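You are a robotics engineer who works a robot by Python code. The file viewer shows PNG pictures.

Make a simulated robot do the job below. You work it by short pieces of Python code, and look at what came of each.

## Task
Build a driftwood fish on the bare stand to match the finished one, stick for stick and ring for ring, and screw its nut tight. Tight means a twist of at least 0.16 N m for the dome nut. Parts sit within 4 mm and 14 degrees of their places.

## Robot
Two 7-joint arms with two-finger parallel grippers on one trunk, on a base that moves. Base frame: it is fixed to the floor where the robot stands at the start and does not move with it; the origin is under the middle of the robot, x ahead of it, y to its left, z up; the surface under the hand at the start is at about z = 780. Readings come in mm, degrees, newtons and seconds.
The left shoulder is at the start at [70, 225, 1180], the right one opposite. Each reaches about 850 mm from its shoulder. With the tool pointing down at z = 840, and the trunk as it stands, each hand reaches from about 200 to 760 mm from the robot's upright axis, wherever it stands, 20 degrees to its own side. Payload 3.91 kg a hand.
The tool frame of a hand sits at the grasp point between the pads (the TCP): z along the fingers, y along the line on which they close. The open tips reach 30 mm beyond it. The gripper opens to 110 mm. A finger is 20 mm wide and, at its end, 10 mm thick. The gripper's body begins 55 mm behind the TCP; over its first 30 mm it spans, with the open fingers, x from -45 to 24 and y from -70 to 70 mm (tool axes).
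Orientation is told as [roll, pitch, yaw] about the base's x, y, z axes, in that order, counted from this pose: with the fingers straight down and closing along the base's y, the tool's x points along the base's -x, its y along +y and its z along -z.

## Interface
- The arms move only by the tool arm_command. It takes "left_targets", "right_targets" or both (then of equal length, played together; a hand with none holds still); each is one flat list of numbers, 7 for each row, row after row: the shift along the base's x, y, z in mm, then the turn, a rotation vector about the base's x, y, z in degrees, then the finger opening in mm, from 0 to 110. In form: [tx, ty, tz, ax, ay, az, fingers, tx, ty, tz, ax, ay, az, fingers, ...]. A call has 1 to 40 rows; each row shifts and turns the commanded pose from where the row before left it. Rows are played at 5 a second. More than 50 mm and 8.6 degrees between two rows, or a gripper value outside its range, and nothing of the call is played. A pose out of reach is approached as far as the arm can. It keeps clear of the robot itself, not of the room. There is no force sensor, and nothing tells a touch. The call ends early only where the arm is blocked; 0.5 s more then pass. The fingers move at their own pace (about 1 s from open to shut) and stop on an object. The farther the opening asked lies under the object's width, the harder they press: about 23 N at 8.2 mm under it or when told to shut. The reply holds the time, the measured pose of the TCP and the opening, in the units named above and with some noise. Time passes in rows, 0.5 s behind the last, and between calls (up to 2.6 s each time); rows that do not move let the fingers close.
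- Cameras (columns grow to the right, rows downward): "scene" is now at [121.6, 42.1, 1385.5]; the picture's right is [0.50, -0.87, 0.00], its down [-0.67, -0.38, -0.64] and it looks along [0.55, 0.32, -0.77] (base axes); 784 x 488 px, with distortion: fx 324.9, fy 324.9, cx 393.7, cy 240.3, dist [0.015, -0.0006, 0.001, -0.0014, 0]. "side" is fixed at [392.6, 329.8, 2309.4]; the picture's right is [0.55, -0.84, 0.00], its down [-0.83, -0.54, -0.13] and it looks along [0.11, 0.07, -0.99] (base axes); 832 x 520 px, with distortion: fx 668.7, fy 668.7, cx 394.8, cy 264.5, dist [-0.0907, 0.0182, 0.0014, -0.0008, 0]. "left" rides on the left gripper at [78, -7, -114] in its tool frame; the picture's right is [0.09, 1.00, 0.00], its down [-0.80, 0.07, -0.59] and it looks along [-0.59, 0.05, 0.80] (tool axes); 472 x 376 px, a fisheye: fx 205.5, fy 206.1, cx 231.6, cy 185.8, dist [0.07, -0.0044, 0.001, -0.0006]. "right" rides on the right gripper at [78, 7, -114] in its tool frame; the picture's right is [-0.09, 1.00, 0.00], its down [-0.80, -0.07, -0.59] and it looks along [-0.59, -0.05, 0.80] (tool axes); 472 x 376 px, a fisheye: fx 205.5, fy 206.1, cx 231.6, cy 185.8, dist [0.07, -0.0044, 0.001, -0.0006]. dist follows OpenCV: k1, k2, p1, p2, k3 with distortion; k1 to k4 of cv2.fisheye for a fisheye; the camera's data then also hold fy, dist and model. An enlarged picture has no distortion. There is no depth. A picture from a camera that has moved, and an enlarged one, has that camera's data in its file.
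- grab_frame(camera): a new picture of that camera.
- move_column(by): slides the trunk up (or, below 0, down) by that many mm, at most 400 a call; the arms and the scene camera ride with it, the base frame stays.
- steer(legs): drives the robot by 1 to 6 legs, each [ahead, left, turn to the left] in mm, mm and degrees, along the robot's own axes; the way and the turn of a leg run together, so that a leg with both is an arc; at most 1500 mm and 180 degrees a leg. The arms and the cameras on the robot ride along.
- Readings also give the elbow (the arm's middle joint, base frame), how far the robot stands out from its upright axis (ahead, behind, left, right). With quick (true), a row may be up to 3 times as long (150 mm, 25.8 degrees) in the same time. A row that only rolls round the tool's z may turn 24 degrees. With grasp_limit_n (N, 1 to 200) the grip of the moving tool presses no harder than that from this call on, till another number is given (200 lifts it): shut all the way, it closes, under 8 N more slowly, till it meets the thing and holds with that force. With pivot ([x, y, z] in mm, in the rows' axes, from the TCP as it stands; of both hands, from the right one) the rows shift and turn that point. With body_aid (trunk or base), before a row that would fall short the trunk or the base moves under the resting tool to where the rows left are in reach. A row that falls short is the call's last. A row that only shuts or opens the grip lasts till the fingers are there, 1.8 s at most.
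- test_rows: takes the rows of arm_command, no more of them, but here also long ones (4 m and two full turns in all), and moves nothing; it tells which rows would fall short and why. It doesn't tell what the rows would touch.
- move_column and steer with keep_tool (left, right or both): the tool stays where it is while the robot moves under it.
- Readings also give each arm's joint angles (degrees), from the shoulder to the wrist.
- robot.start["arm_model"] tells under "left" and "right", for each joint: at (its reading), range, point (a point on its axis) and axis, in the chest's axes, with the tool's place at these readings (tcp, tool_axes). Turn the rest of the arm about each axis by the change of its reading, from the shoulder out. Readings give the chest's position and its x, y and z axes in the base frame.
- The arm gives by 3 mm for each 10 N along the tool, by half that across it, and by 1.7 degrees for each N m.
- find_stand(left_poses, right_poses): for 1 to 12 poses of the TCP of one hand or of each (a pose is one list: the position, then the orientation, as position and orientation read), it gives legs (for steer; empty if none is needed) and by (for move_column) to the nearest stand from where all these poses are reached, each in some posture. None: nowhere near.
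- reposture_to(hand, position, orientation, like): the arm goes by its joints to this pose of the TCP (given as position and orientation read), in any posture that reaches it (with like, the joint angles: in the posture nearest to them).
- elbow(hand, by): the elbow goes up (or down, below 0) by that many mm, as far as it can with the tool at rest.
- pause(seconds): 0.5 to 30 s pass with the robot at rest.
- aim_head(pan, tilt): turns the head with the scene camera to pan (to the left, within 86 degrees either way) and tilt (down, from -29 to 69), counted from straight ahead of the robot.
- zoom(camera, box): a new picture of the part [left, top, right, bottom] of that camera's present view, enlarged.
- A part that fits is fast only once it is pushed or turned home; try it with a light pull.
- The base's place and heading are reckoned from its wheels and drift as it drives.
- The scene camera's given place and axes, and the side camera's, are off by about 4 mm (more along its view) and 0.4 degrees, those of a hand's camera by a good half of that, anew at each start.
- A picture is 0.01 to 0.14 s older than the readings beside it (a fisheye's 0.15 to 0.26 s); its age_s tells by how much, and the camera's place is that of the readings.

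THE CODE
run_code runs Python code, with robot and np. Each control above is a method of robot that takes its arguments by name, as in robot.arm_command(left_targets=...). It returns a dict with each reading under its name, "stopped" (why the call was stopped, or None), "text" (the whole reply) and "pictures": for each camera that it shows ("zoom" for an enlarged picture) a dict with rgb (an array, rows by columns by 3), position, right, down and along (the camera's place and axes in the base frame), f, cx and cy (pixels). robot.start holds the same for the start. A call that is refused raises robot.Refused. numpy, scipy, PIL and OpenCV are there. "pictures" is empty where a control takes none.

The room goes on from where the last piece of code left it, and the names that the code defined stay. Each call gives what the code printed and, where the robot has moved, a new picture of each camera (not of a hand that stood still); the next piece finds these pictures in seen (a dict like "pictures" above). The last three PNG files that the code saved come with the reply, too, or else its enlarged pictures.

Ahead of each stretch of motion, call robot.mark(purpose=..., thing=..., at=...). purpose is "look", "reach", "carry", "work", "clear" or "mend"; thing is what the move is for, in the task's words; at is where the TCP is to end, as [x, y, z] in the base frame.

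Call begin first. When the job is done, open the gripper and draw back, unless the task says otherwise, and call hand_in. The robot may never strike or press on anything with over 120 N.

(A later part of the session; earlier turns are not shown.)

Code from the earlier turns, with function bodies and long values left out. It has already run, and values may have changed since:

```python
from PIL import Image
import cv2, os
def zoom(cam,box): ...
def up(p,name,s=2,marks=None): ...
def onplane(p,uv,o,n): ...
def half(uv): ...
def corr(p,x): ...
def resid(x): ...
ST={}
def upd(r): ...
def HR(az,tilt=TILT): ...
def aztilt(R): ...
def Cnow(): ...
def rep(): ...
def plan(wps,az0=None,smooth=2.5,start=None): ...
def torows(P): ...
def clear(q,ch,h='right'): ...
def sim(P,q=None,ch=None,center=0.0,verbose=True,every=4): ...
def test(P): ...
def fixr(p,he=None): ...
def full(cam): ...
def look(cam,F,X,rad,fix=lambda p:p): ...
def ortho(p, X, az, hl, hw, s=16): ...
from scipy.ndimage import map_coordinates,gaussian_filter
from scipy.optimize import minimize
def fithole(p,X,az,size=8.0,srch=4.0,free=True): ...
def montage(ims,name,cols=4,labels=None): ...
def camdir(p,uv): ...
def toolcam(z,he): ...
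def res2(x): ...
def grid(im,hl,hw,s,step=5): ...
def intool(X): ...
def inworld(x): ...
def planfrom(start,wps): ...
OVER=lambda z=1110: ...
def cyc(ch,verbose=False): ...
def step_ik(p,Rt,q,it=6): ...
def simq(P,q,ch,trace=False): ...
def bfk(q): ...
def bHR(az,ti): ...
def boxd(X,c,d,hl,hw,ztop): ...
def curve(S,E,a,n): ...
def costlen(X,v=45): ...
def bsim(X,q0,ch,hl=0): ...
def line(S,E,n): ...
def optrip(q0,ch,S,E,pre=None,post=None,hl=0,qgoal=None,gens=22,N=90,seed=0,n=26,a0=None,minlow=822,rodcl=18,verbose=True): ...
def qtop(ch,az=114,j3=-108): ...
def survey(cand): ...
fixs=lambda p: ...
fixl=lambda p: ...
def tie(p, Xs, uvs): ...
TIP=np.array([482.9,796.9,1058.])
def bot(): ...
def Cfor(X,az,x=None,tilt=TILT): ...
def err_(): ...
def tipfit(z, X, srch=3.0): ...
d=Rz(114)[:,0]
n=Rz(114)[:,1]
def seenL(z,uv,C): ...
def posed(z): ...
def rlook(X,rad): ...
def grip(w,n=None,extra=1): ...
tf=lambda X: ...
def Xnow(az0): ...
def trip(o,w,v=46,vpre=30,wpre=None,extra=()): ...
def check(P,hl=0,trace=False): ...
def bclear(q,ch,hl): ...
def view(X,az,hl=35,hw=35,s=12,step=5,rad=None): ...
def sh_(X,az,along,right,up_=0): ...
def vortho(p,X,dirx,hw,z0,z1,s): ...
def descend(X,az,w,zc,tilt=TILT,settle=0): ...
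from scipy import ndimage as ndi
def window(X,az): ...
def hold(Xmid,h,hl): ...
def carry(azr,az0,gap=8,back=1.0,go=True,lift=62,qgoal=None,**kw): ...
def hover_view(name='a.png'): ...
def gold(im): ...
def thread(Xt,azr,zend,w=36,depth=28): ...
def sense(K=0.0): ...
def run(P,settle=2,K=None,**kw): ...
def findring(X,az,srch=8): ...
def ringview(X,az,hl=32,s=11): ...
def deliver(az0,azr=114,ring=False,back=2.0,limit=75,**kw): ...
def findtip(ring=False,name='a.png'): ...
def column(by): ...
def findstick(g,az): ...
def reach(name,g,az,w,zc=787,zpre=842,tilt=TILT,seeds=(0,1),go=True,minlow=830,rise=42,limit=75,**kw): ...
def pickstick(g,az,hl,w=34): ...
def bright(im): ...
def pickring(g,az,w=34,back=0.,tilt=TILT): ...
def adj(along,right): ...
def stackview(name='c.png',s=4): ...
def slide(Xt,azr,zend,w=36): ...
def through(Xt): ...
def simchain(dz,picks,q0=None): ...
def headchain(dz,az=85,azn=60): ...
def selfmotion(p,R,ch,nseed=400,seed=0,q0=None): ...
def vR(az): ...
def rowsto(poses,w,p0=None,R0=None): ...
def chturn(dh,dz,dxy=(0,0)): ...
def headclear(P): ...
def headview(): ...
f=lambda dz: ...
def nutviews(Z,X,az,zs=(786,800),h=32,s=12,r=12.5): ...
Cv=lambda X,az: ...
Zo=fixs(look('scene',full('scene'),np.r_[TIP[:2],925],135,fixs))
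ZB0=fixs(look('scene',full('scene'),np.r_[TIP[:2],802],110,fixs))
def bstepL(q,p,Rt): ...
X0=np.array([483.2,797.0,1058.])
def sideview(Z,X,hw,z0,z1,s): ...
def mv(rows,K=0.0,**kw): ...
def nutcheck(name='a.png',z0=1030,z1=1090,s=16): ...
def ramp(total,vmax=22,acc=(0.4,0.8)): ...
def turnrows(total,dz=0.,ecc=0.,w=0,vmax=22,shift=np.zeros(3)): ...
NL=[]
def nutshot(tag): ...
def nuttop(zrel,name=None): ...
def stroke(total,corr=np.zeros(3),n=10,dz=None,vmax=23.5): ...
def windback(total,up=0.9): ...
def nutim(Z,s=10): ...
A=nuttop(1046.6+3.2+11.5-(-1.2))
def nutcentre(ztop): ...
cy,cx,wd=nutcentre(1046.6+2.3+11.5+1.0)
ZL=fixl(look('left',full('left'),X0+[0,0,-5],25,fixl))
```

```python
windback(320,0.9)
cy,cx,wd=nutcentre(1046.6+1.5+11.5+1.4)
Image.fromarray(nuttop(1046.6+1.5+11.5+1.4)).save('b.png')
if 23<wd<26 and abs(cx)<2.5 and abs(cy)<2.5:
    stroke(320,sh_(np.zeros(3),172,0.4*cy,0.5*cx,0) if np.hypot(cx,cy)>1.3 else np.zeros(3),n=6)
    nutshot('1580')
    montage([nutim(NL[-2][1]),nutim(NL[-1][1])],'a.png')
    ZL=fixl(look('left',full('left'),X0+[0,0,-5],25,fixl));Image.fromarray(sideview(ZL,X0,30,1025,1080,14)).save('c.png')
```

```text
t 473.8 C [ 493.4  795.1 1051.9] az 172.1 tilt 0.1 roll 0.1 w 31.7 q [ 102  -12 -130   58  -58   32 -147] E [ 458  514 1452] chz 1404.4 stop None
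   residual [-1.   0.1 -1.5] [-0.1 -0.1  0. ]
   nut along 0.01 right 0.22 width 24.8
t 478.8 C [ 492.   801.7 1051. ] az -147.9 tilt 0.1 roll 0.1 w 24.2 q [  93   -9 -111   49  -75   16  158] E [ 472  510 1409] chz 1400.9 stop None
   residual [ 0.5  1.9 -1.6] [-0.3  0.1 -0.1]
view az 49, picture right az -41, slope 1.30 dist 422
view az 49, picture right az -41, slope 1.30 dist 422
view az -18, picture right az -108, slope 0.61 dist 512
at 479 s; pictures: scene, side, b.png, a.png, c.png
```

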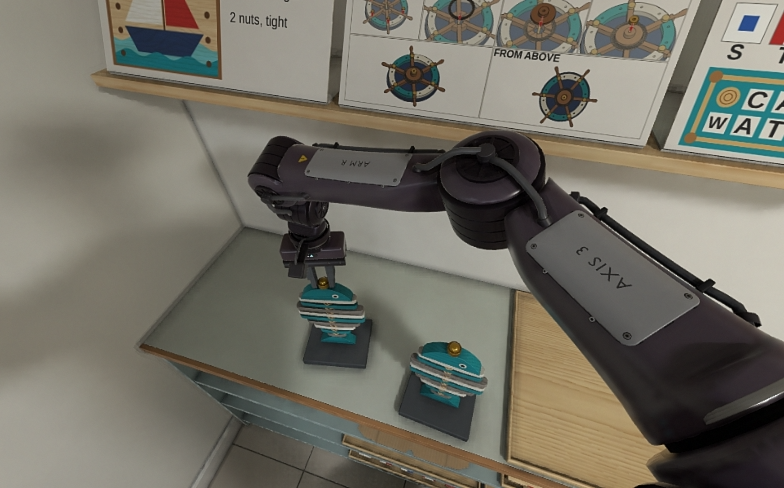

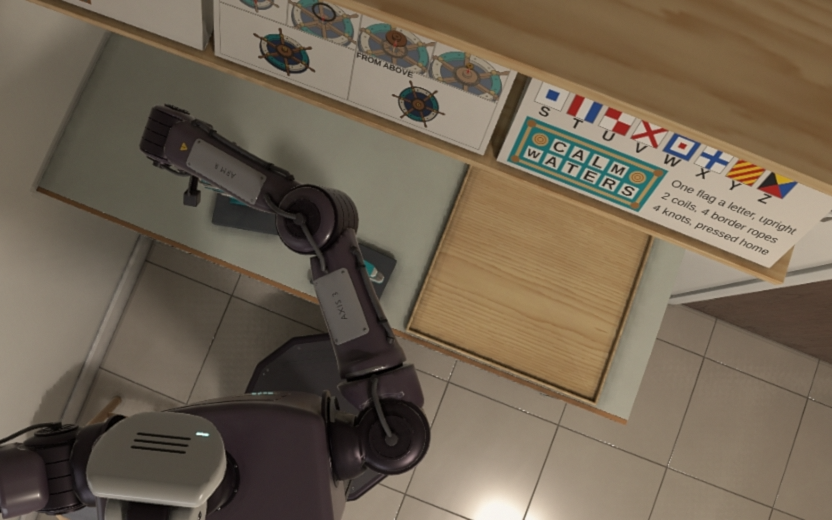

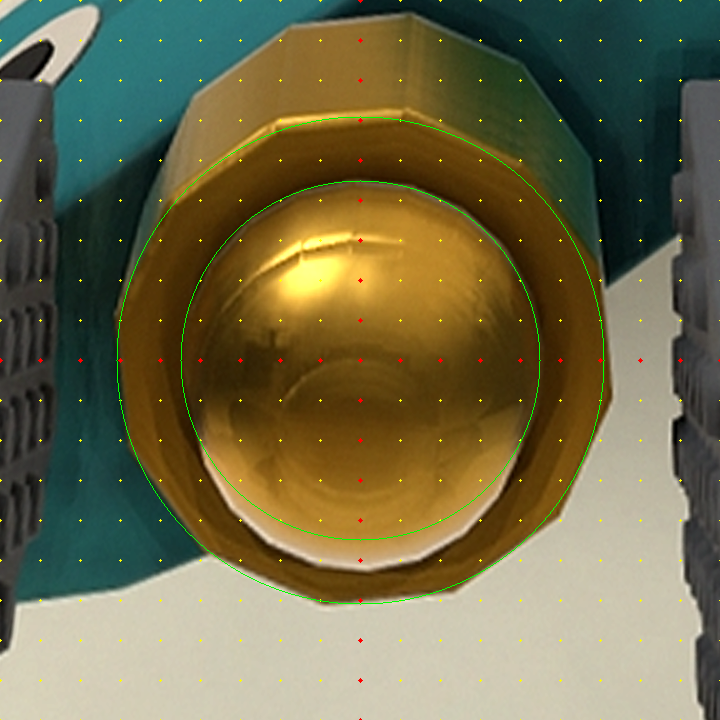

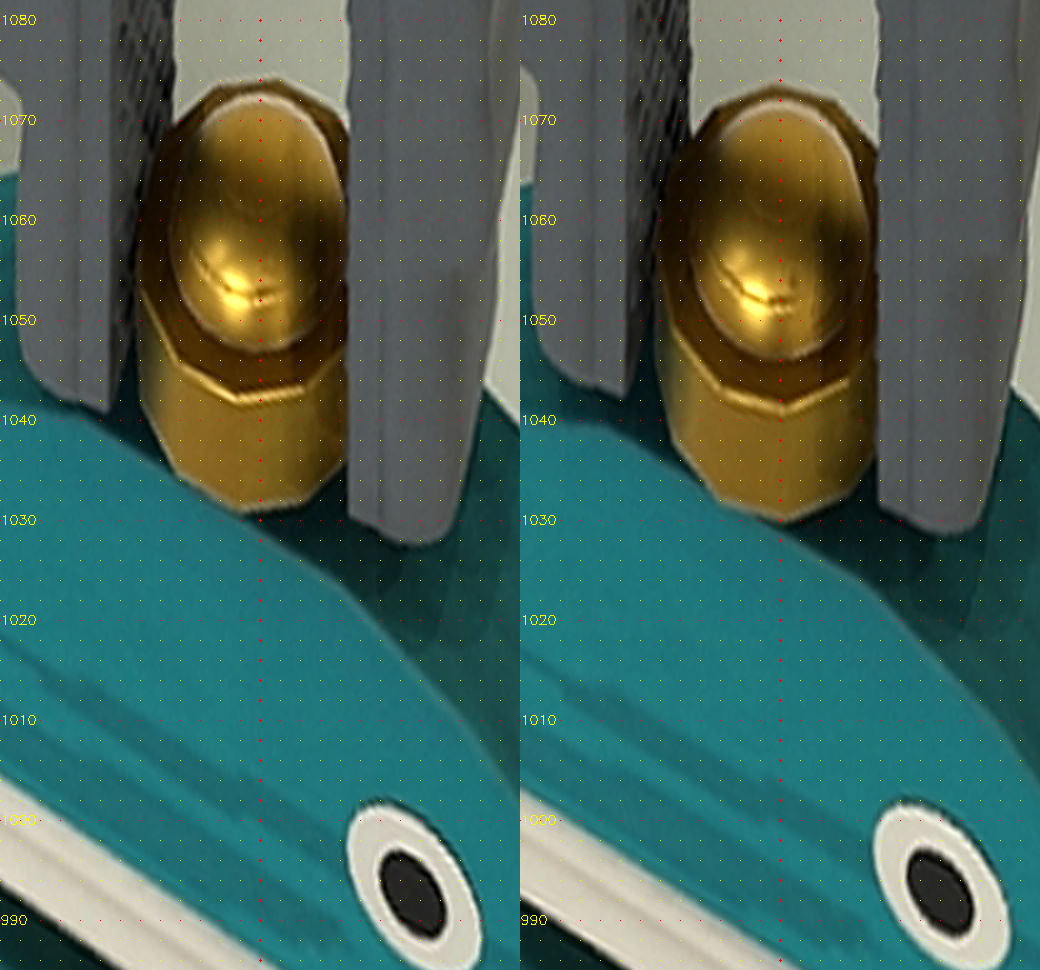

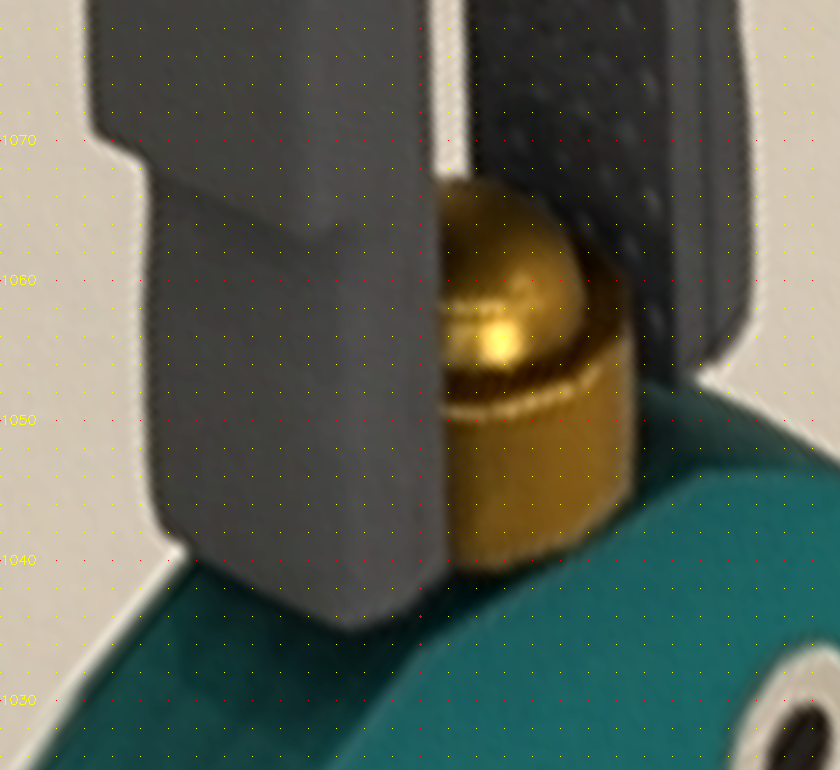

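```python
def standview(Z,s=4):return grid(bright(ortho(Z,np.r_[TIP[:2],802],24,80,90,s)),80,90,s,10)
ZB1=fixs(look('scene',full('scene'),np.r_[TIP[:2],802],110,fixs))
montage([standview(ZB0),standview(ZB1)],'a.png')
Zo2=fixs(look('scene',full('scene'),np.r_[TIP[:2],925],135,fixs))
montage([vortho(Zo,TIP+11*n,-d,90,790,1090,3.6),vortho(Zo2,TIP+11*n,-d,90,790,1090,3.6)],'c.png')
up(rlook(np.r_[TIP[:2],1000],90),'b.png',2)
```

```text
at 479 s; pictures: a.png, c.png, b.png
```

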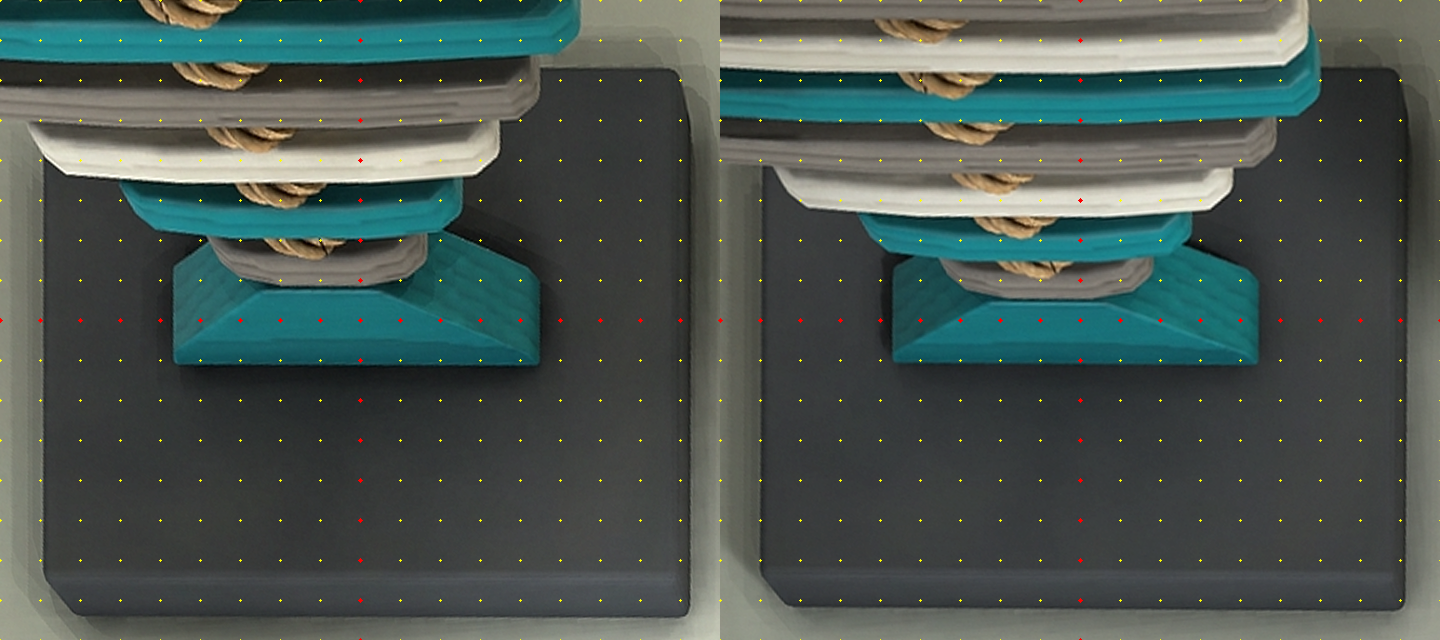

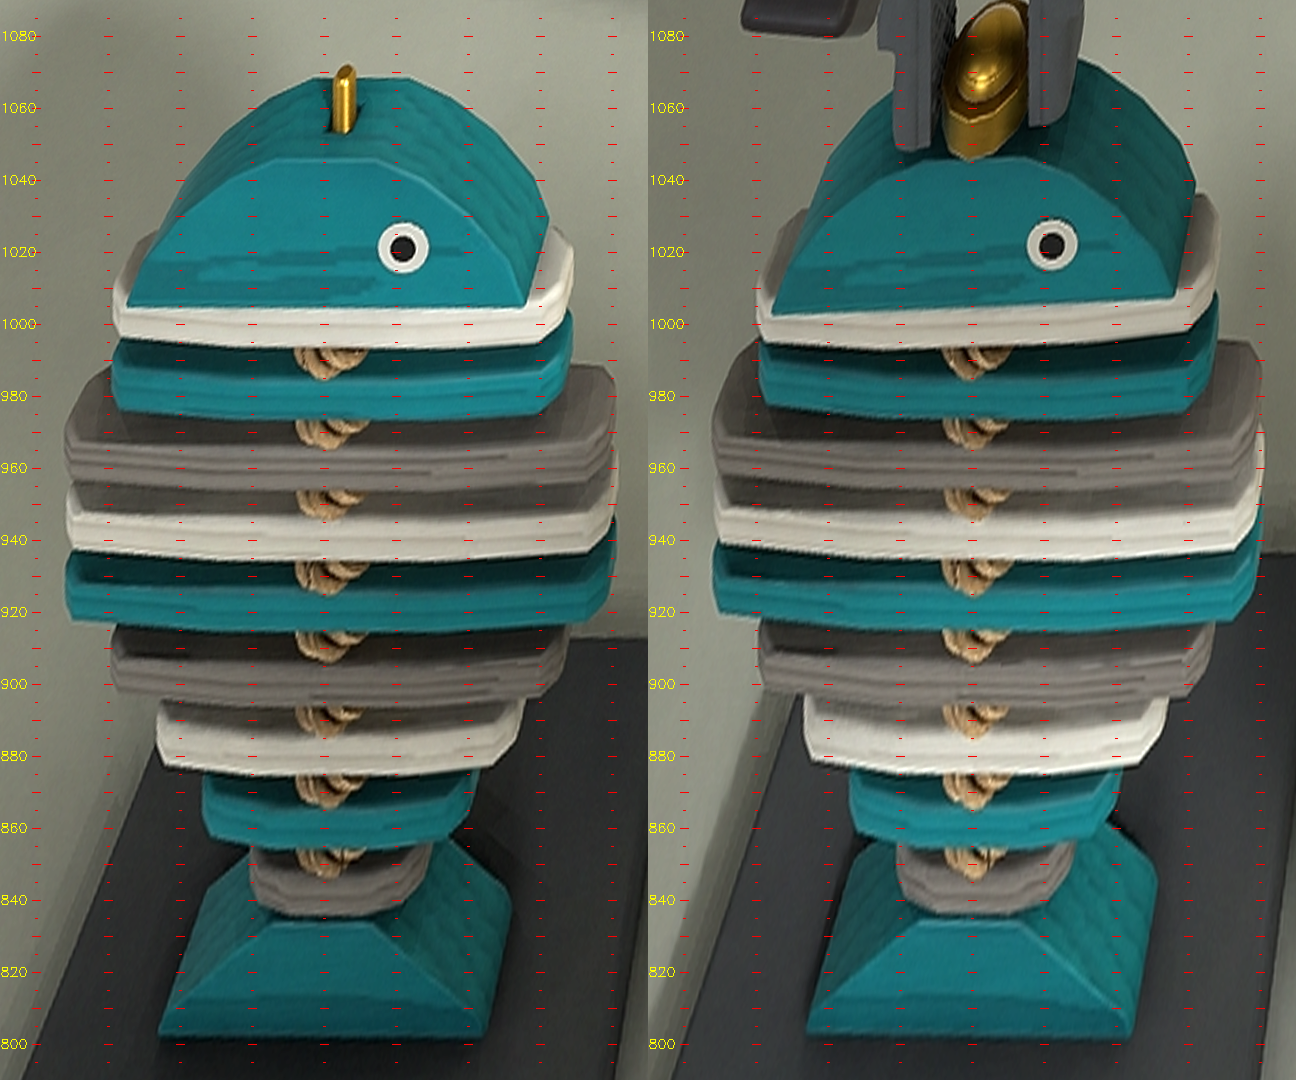

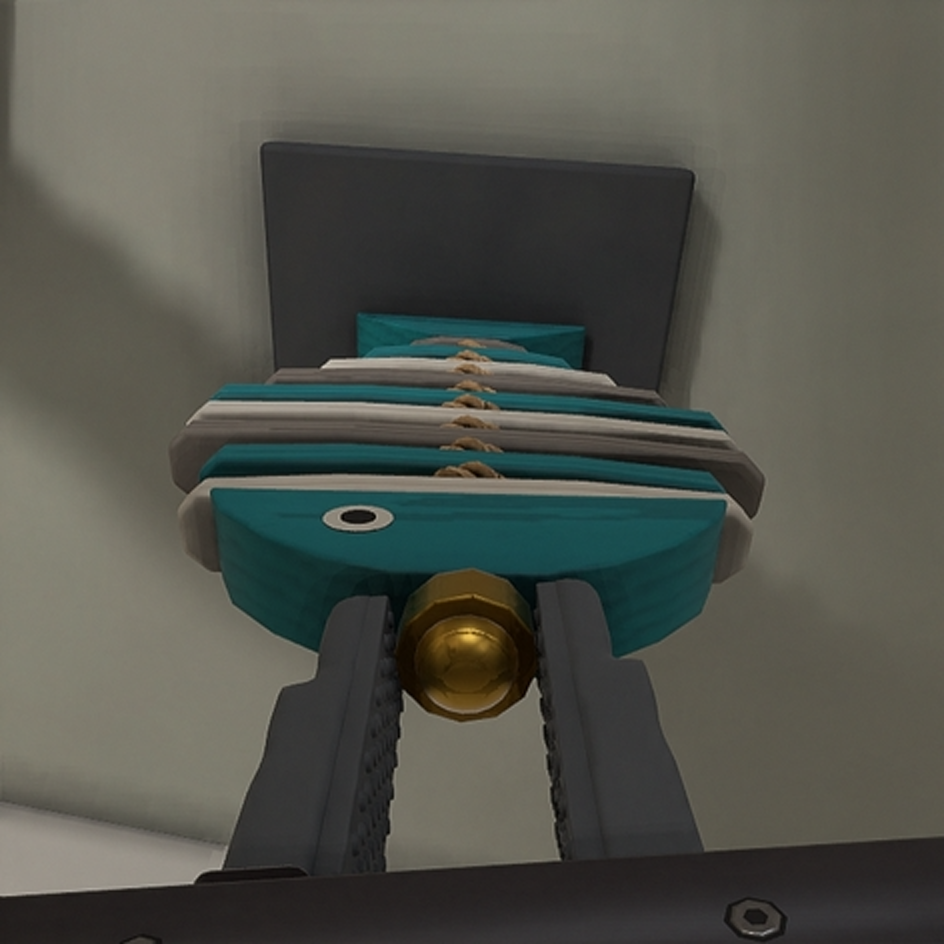

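```python
def nutangle(ztop=1060.0,show=False):
    az=aztilt(ST['R'])[0];X=np.r_[ST['p'][:2],ztop];Z=rlook(X,20);s=16;h=18;im=ortho(Z,X,az,h,h,s).astype(float);L=np.log(im+15)
    gx=np.stack([gaussian_filter(L[...,c],1.3,order=(0,1)) for c in range(3)],-1);gy=np.stack([gaussian_filter(L[...,c],1.3,order=(1,0)) for c in range(3)],-1)
    t=np.linspace(-.85,.85,11)
    def sc(x):
        cx,cy,th,r=x;tot=0
        for k in range(12):
            a=np.radians(th+30*k);nx,ny=np.sin(a),np.cos(a)   # ny>0: toward the picture's bottom
            if ny<0.35:continue
            px=(cx+r*(nx+t*0.268*ny)+h)*s-.5;py=(cy+r*(ny-t*0.268*nx)+h)*s-.5
            g=np.stack([map_coordinates(gx[...,c],[py,px],order=1)*nx+map_coordinates(gy[...,c],[py,px],order=1)*ny for c in range(3)],-1)
            tot+=np.sqrt(np.linalg.norm(g,axis=1)).mean()*min(1,(ny-0.35)/0.3)
        return -tot
    x=min(([cx,cy,th,12.0] for cx in np.arange(-1.2,1.3,.3) for cy in np.arange(-2.5,2.6,.25) for th in range(-15,15,5)),key=sc)
    o=minimize(lambda y:sc([*y,12.0]),x[:3],method='Nelder-Mead',options=dict(initial_simplex=np.array(x[:3])+np.r_[[np.zeros(3)],np.diag([.2,.2,2])],xatol=.01));cx,cy,th=o.x
    v=bright(im.astype(np.uint8)).copy()
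    for k in range(12):
        a=np.radians(th+15+30*k);cv2.circle(v,(int(round((cx+12.42*np.sin(a)+h)*s)),int(round((cy+12.42*np.cos(a)+h)*s))),2,(255,0,0),-1)
    th=(th+15)%30-15;print('   nut in hand %.1f deg (ccw), in room %.1f, centre right %.2f along %.2f'%(th,(th+az)%30,cx,-cy));return th,v
robot.mark(purpose='work',thing='regrip the dome nut',at=list(ST['p']+[0,0,1.2]))
rows=turnrows(318,0,0,w=32,vmax=23.5)
rows[0]=(np.array([0,0,1.5]),rows[0][1],32);rows[1]=(np.array([0,0,0.9]),rows[1][1],32);rows[-1]=(np.array([0,0,-0.6]),rows[-1][1],32);rows[-2]=(np.array([0,0,-0.6]),rows[-2][1],32)
mv([(np.zeros(3),0,32)]+rows)
cy,cx,wd=nutcentre(1046.6+0.7+11.5+1.4);th0,v0=nutangle()
Zs,ZL=nutcheck('b.png',1025,1080);Image.fromarray(v0).save('a.png')
```

```text
t 483.1 C [ 493.4  794.8 1052.2] az 170.1 tilt 0.1 roll 0.1 w 32.0 q [ 102  -12 -129   57  -60   31 -146] E [ 460  514 1450] chz 1402.3 stop None
   residual [-0.1  0.1 -2.9] [-0.2 -0.   0.1]
   nut along -0.99 right 0.06 width 25.2
   nut in hand -11.9 deg (ccw), in room 8.2, centre right 0.05 along -1.05
view az 49, picture right az -41, slope 1.30 dist 422
view az -18, picture right az -108, slope 0.61 dist 512
at 483 s; pictures: scene, right, side, b.png, a.png
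```

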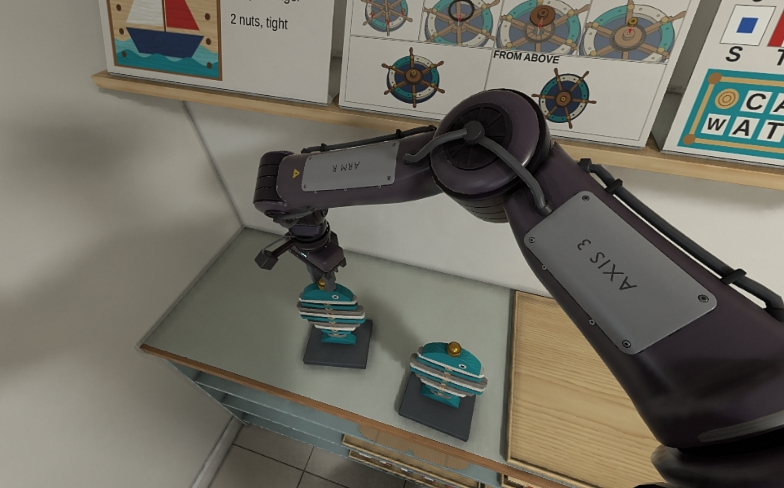

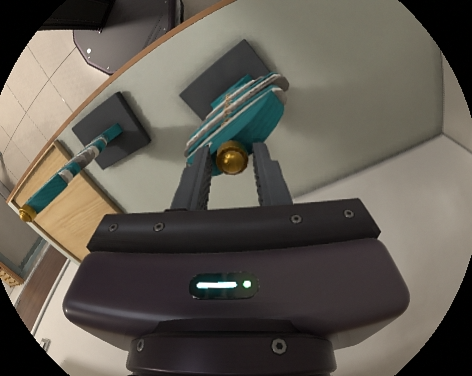

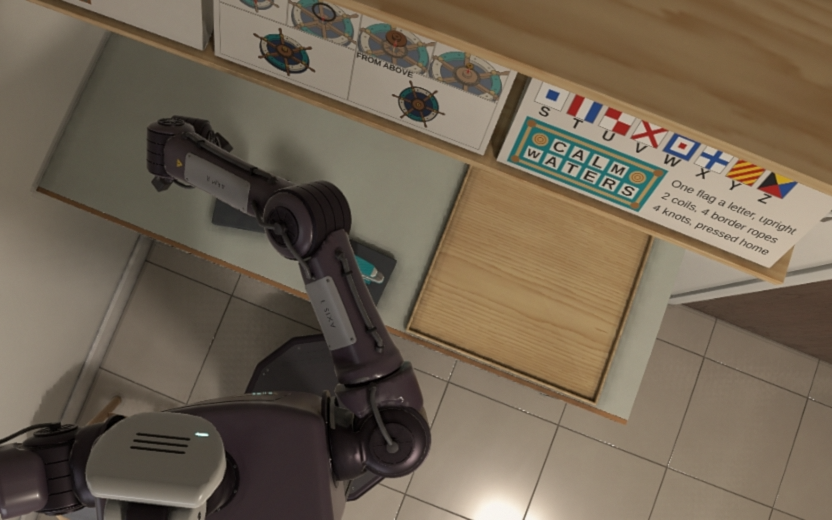

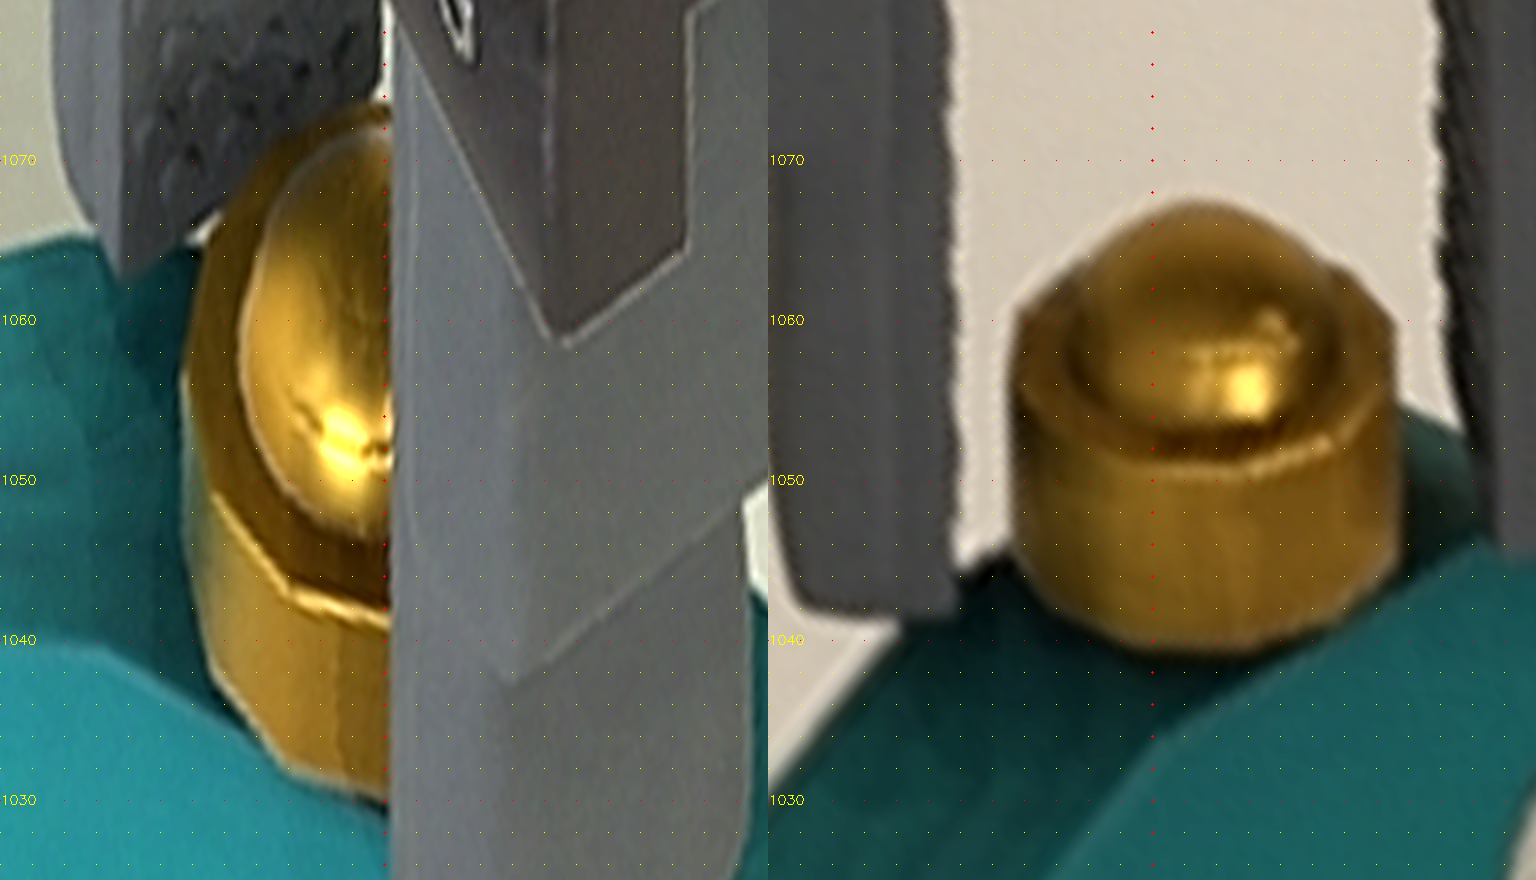

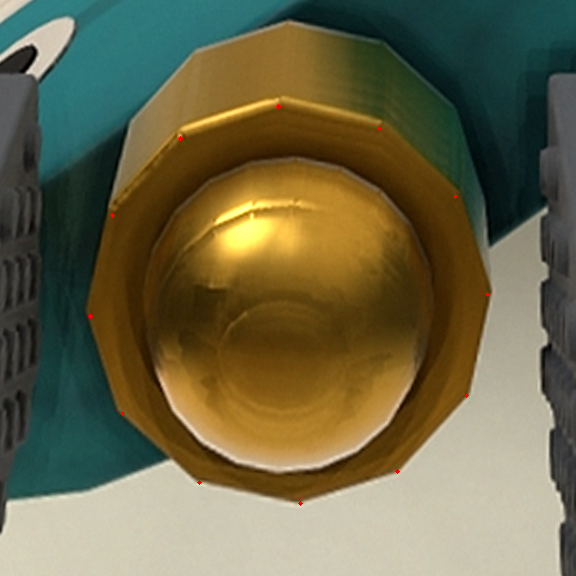

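```python
def fishangles():
    """turn of the head's bottom edge and of the stand's front edge, from the head camera"""
    Z=fixs(look('scene',full('scene'),np.r_[TIP[:2],1010],70,fixs));s=6;im=ortho(Z,np.r_[TIP[:2],1006],24,40,70,s).astype(float)
    teal=gaussian_filter((im[...,1]-im[...,0])/(im.sum(-1)+20),1.0)>0.09;pts=[]
    for x in range(int(30*s),int(110*s),s):
        col=teal[int(38*s):int(66*s),x];k=np.nonzero(col[:-1]&~col[1:])[0]
        if len(k):pts.append((x,k[0]))
    pts=np.array(pts,float);sl=np.median([(pts[j,1]-pts[i,1])/(pts[j,0]-pts[i,0]) for i in range(len(pts)) for j in range(i+15,len(pts))])
    Z=fixs(look('scene',full('scene'),np.r_[TIP[:2],802],110,fixs));s=4;im=ortho(Z,np.r_[TIP[:2],780],24,100,100,s).astype(float).sum(-1);im=gaussian_filter(im,1.0);pts=[]
    for x in range(40*s,160*s,s):
        col=im[140*s:195*s,x];pts.append((x,np.argmax(np.diff(col))))
    pts=np.array(pts,float);s2=np.median([(pts[j,1]-pts[i,1])/(pts[j,0]-pts[i,0]) for i in range(len(pts)) for j in range(i+30,len(pts))])
    a,b=-np.degrees(np.arctan(sl)),-np.degrees(np.arctan(s2));print('   head turned %.1f, stand %.1f (ccw)'%(a,b));return a,b
fishangles()
robot.mark(purpose='work',thing='screw the dome nut down to its seat',at=list(ST['p']-[0,0,0.7]))
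mv([(np.zeros(3),0,0)]+turnrows(-135,-0.25,0,vmax=22),grasp_limit_n=6)
th1,v1=nutangle();a,b=fishangles();nutshot('1715')
montage([v0,v1],'a.png');montage([nutim(NL[-2][1]),nutim(NL[-1][1])],'b.png')
```

```text
head turned 1.5, stand -0.4 (ccw)
t 486.4 C [ 475.5  790.7 1051.9] az 35.1 tilt 0.1 roll 0.1 w 23.5 q [  93   -9 -112   50  -74   16  -24] E [ 477  510 1411] chz 1403.2 stop None
   residual [-1.   0.3 -2.1] [0.  0.1 0.1]
   nut in hand -1.7 deg (ccw), in room 3.4, centre right 0.02 along 0.31
   head turned 1.4, stand -0.4 (ccw)
view az 49, picture right az -41, slope 1.30 dist 422
view az 49, picture right az -41, slope 1.31 dist 421
at 486 s; pictures: scene, right, side, a.png, b.png
```

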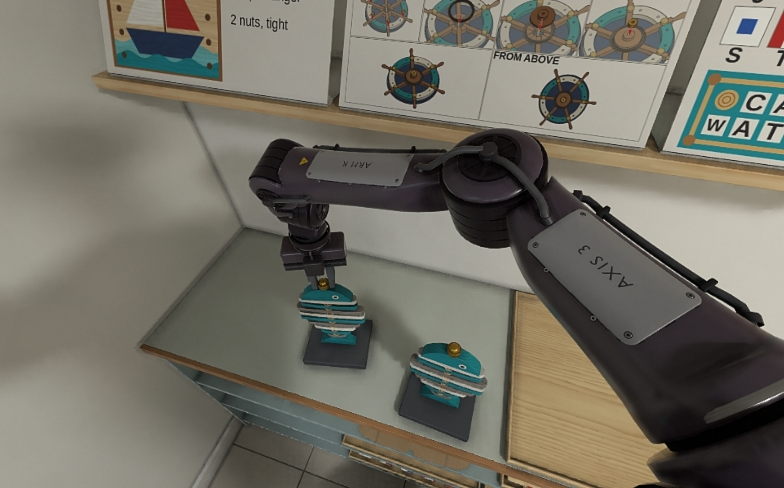

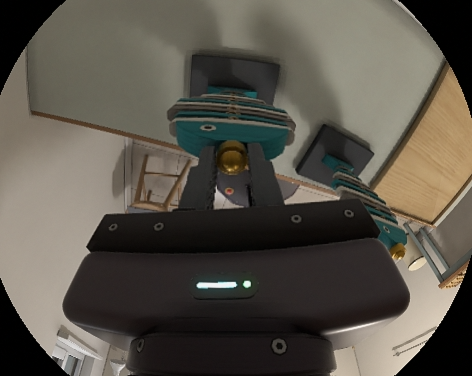

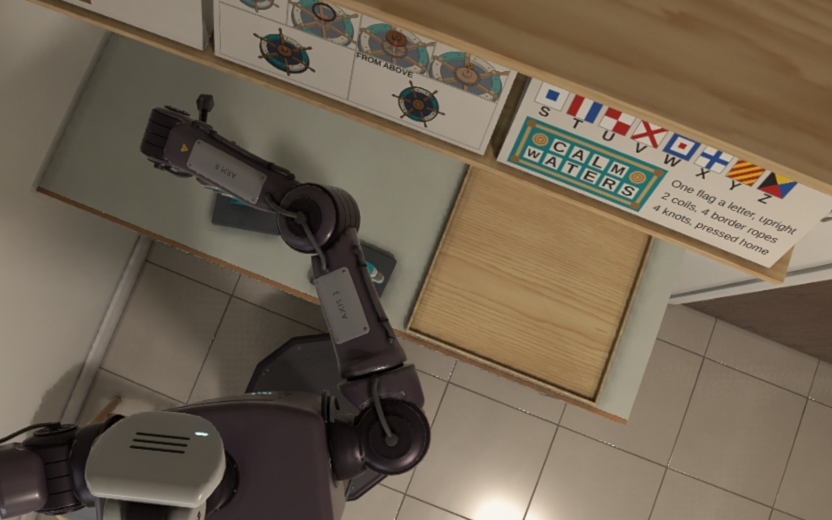

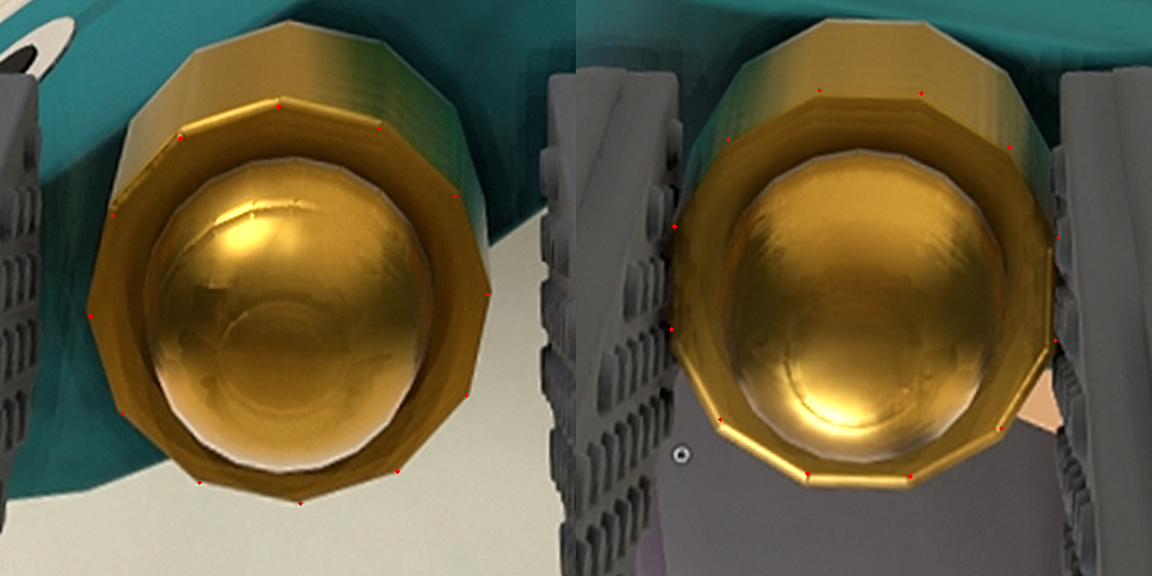

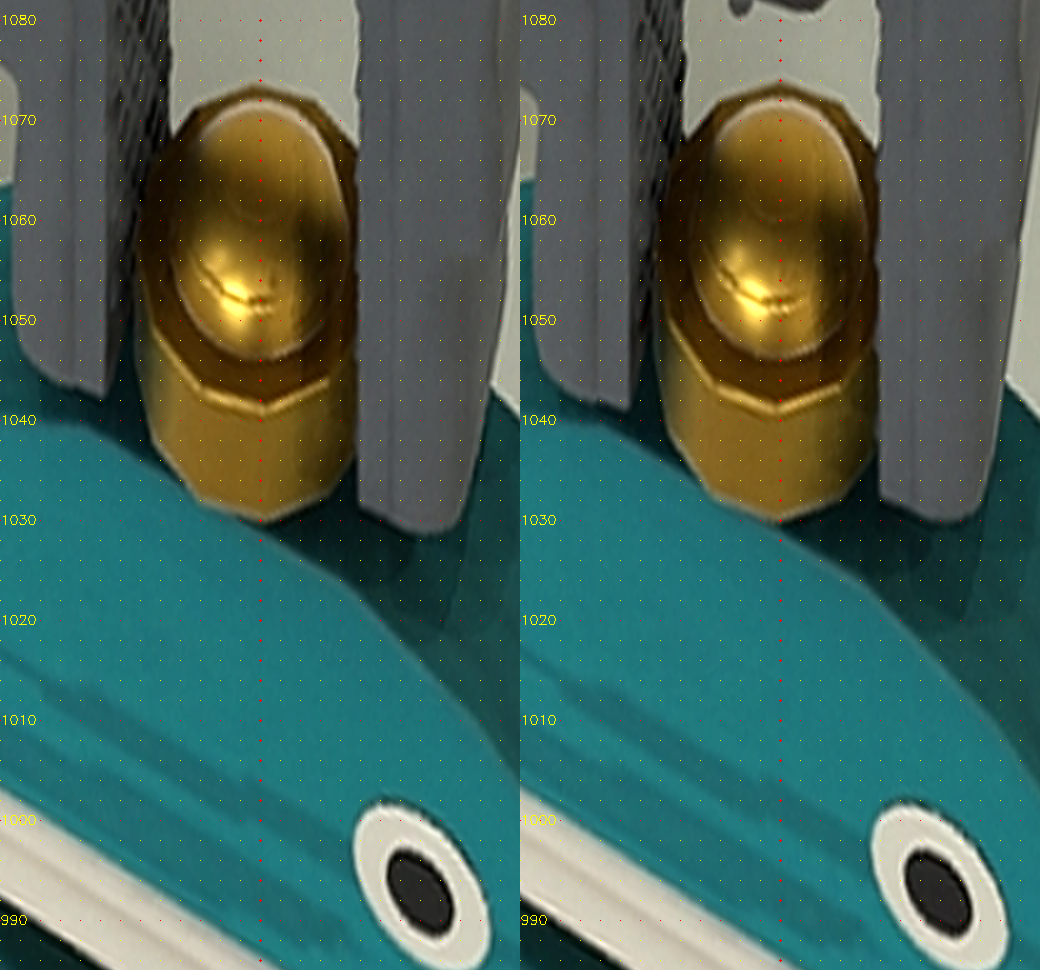

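```python
robot.mark(purpose='work',thing='tighten the dome nut',at=list(ST['p']))
mv([(np.zeros(3),0,0)]+[(np.zeros(3),da,0) for da in (-3,-6,-6,-5,-2)],grasp_limit_n=200)
th2,v2=nutangle();a,b=fishangles();nutshot('t1')
montage([v1,v2],'a.png');montage([nutim(NL[-2][1]),nutim(NL[-1][1])],'b.png')
```

```text
t 488.0 C [ 473.9  794.2 1051.9] az 13.1 tilt 0.1 roll 0.1 w 23.9 q [  92   -9 -110   50  -76   14   -3] E [ 473  508 1408] chz 1401.6 stop None
   residual [-0.7  1.2 -1.5] [ 0.  -0.4  0.1]
   nut in hand -14.1 deg (ccw), in room 29.0, centre right -0.24 along -0.54
   head turned 1.4, stand -0.5 (ccw)
view az 49, picture right az -41, slope 1.31 dist 421
view az 49, picture right az -41, slope 1.30 dist 421
at 488 s; pictures: scene, right, side, a.png, b.png
```

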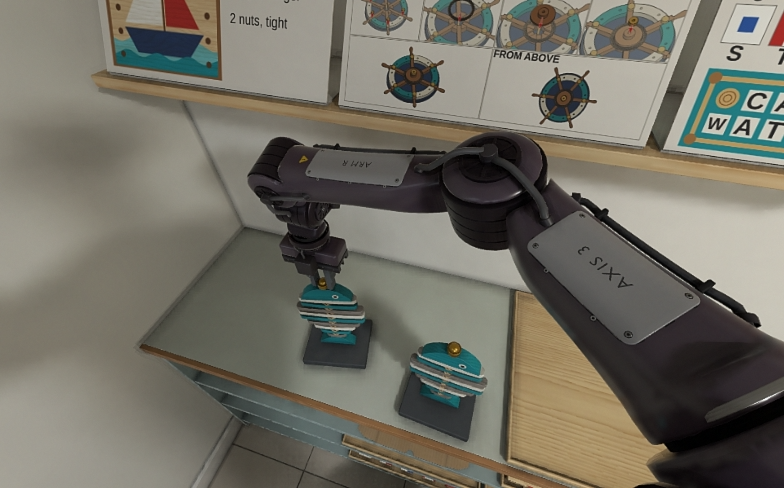

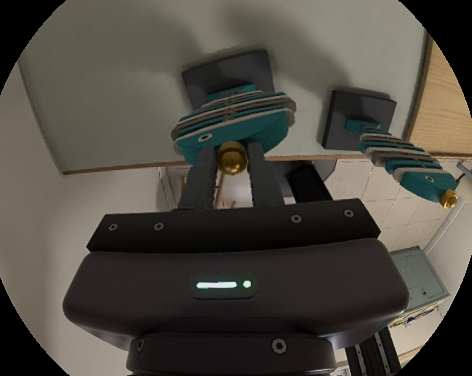

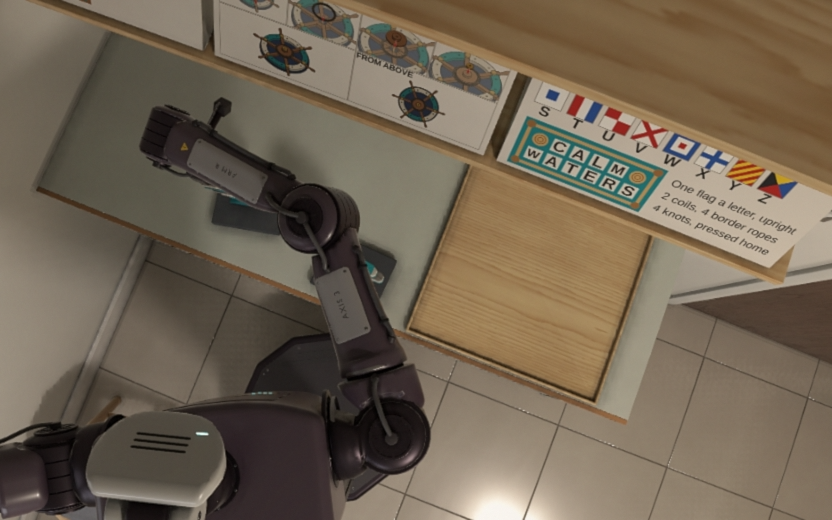

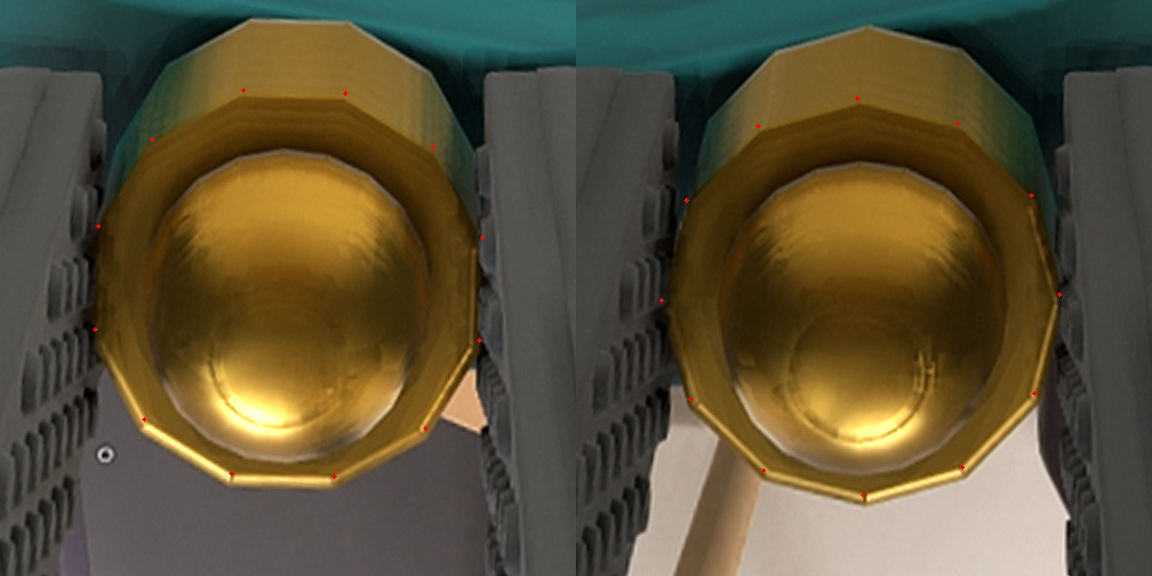

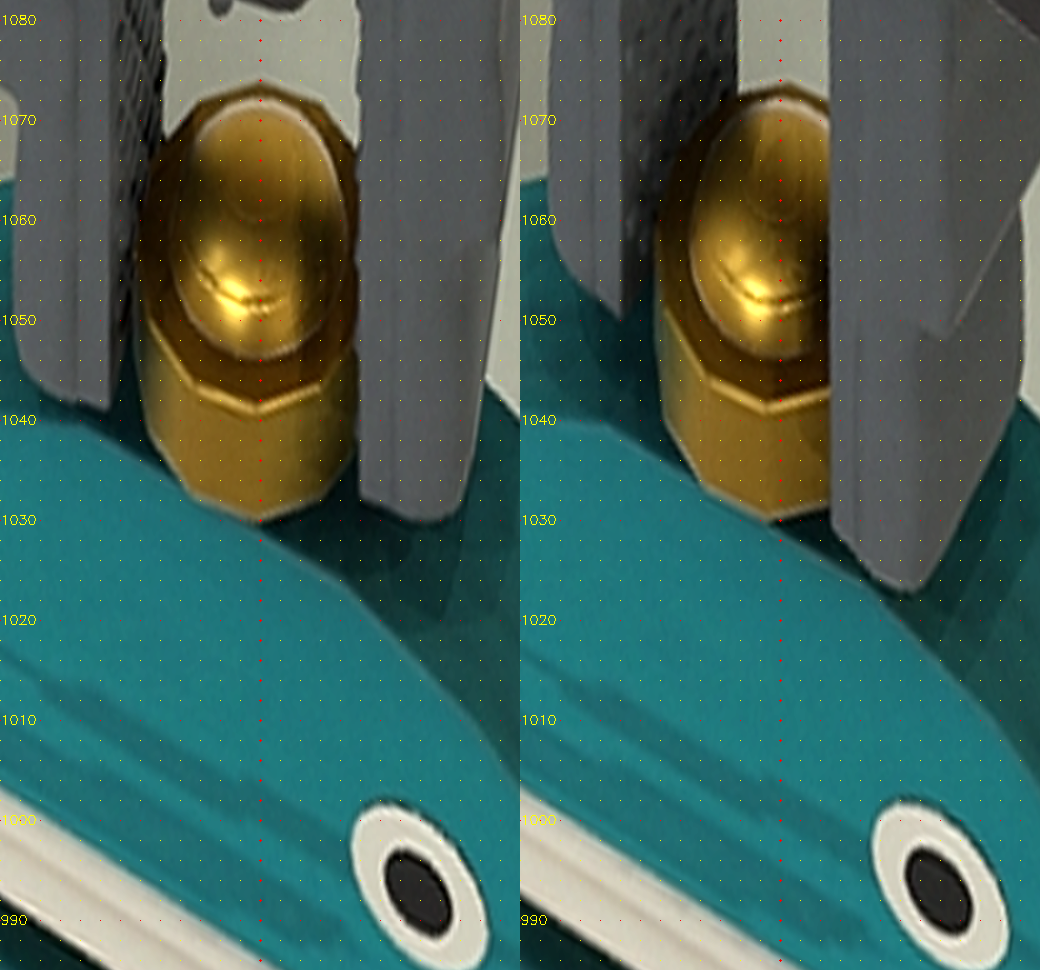

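```python
mv([(np.zeros(3),0,0)]*2+[(np.zeros(3),da,0) for da in (-3,-7,-8,-8,-8,-8,-7,-4)],grasp_limit_n=200)
th3,v3=nutangle();a,b=fishangles();nutshot('t2')
montage([v2,v3],'a.png');montage([nutim(NL[-2][1]),nutim(NL[-1][1])],'b.png')
FA=[full('right') for i in range(3)];print(ST['q'],ST['right_orientation'])
```

```text
t 490.5 C [ 475.9  802.8 1051.9] az -39.9 tilt 0.1 roll 0.1 w 23.9 q [  95  -10 -113   50  -74   19   52] E [ 470  511 1412] chz 1396.1 stop None
   residual [-1.1  1.2 -1.7] [-0.4 -0.2 -0. ]
   nut in hand -4.0 deg (ccw), in room 16.1, centre right 1.01 along 0.75
   head turned 1.4, stand -0.5 (ccw)
view az 49, picture right az -41, slope 1.30 dist 421
view az 49, picture right az -41, slope 1.29 dist 422
[  94.7   -9.5 -113.4   50.3  -74.2   18.6   51.9] [0.2, 0.5, 140.0]
at 490 s; pictures: scene, right, side, a.png, b.png
```

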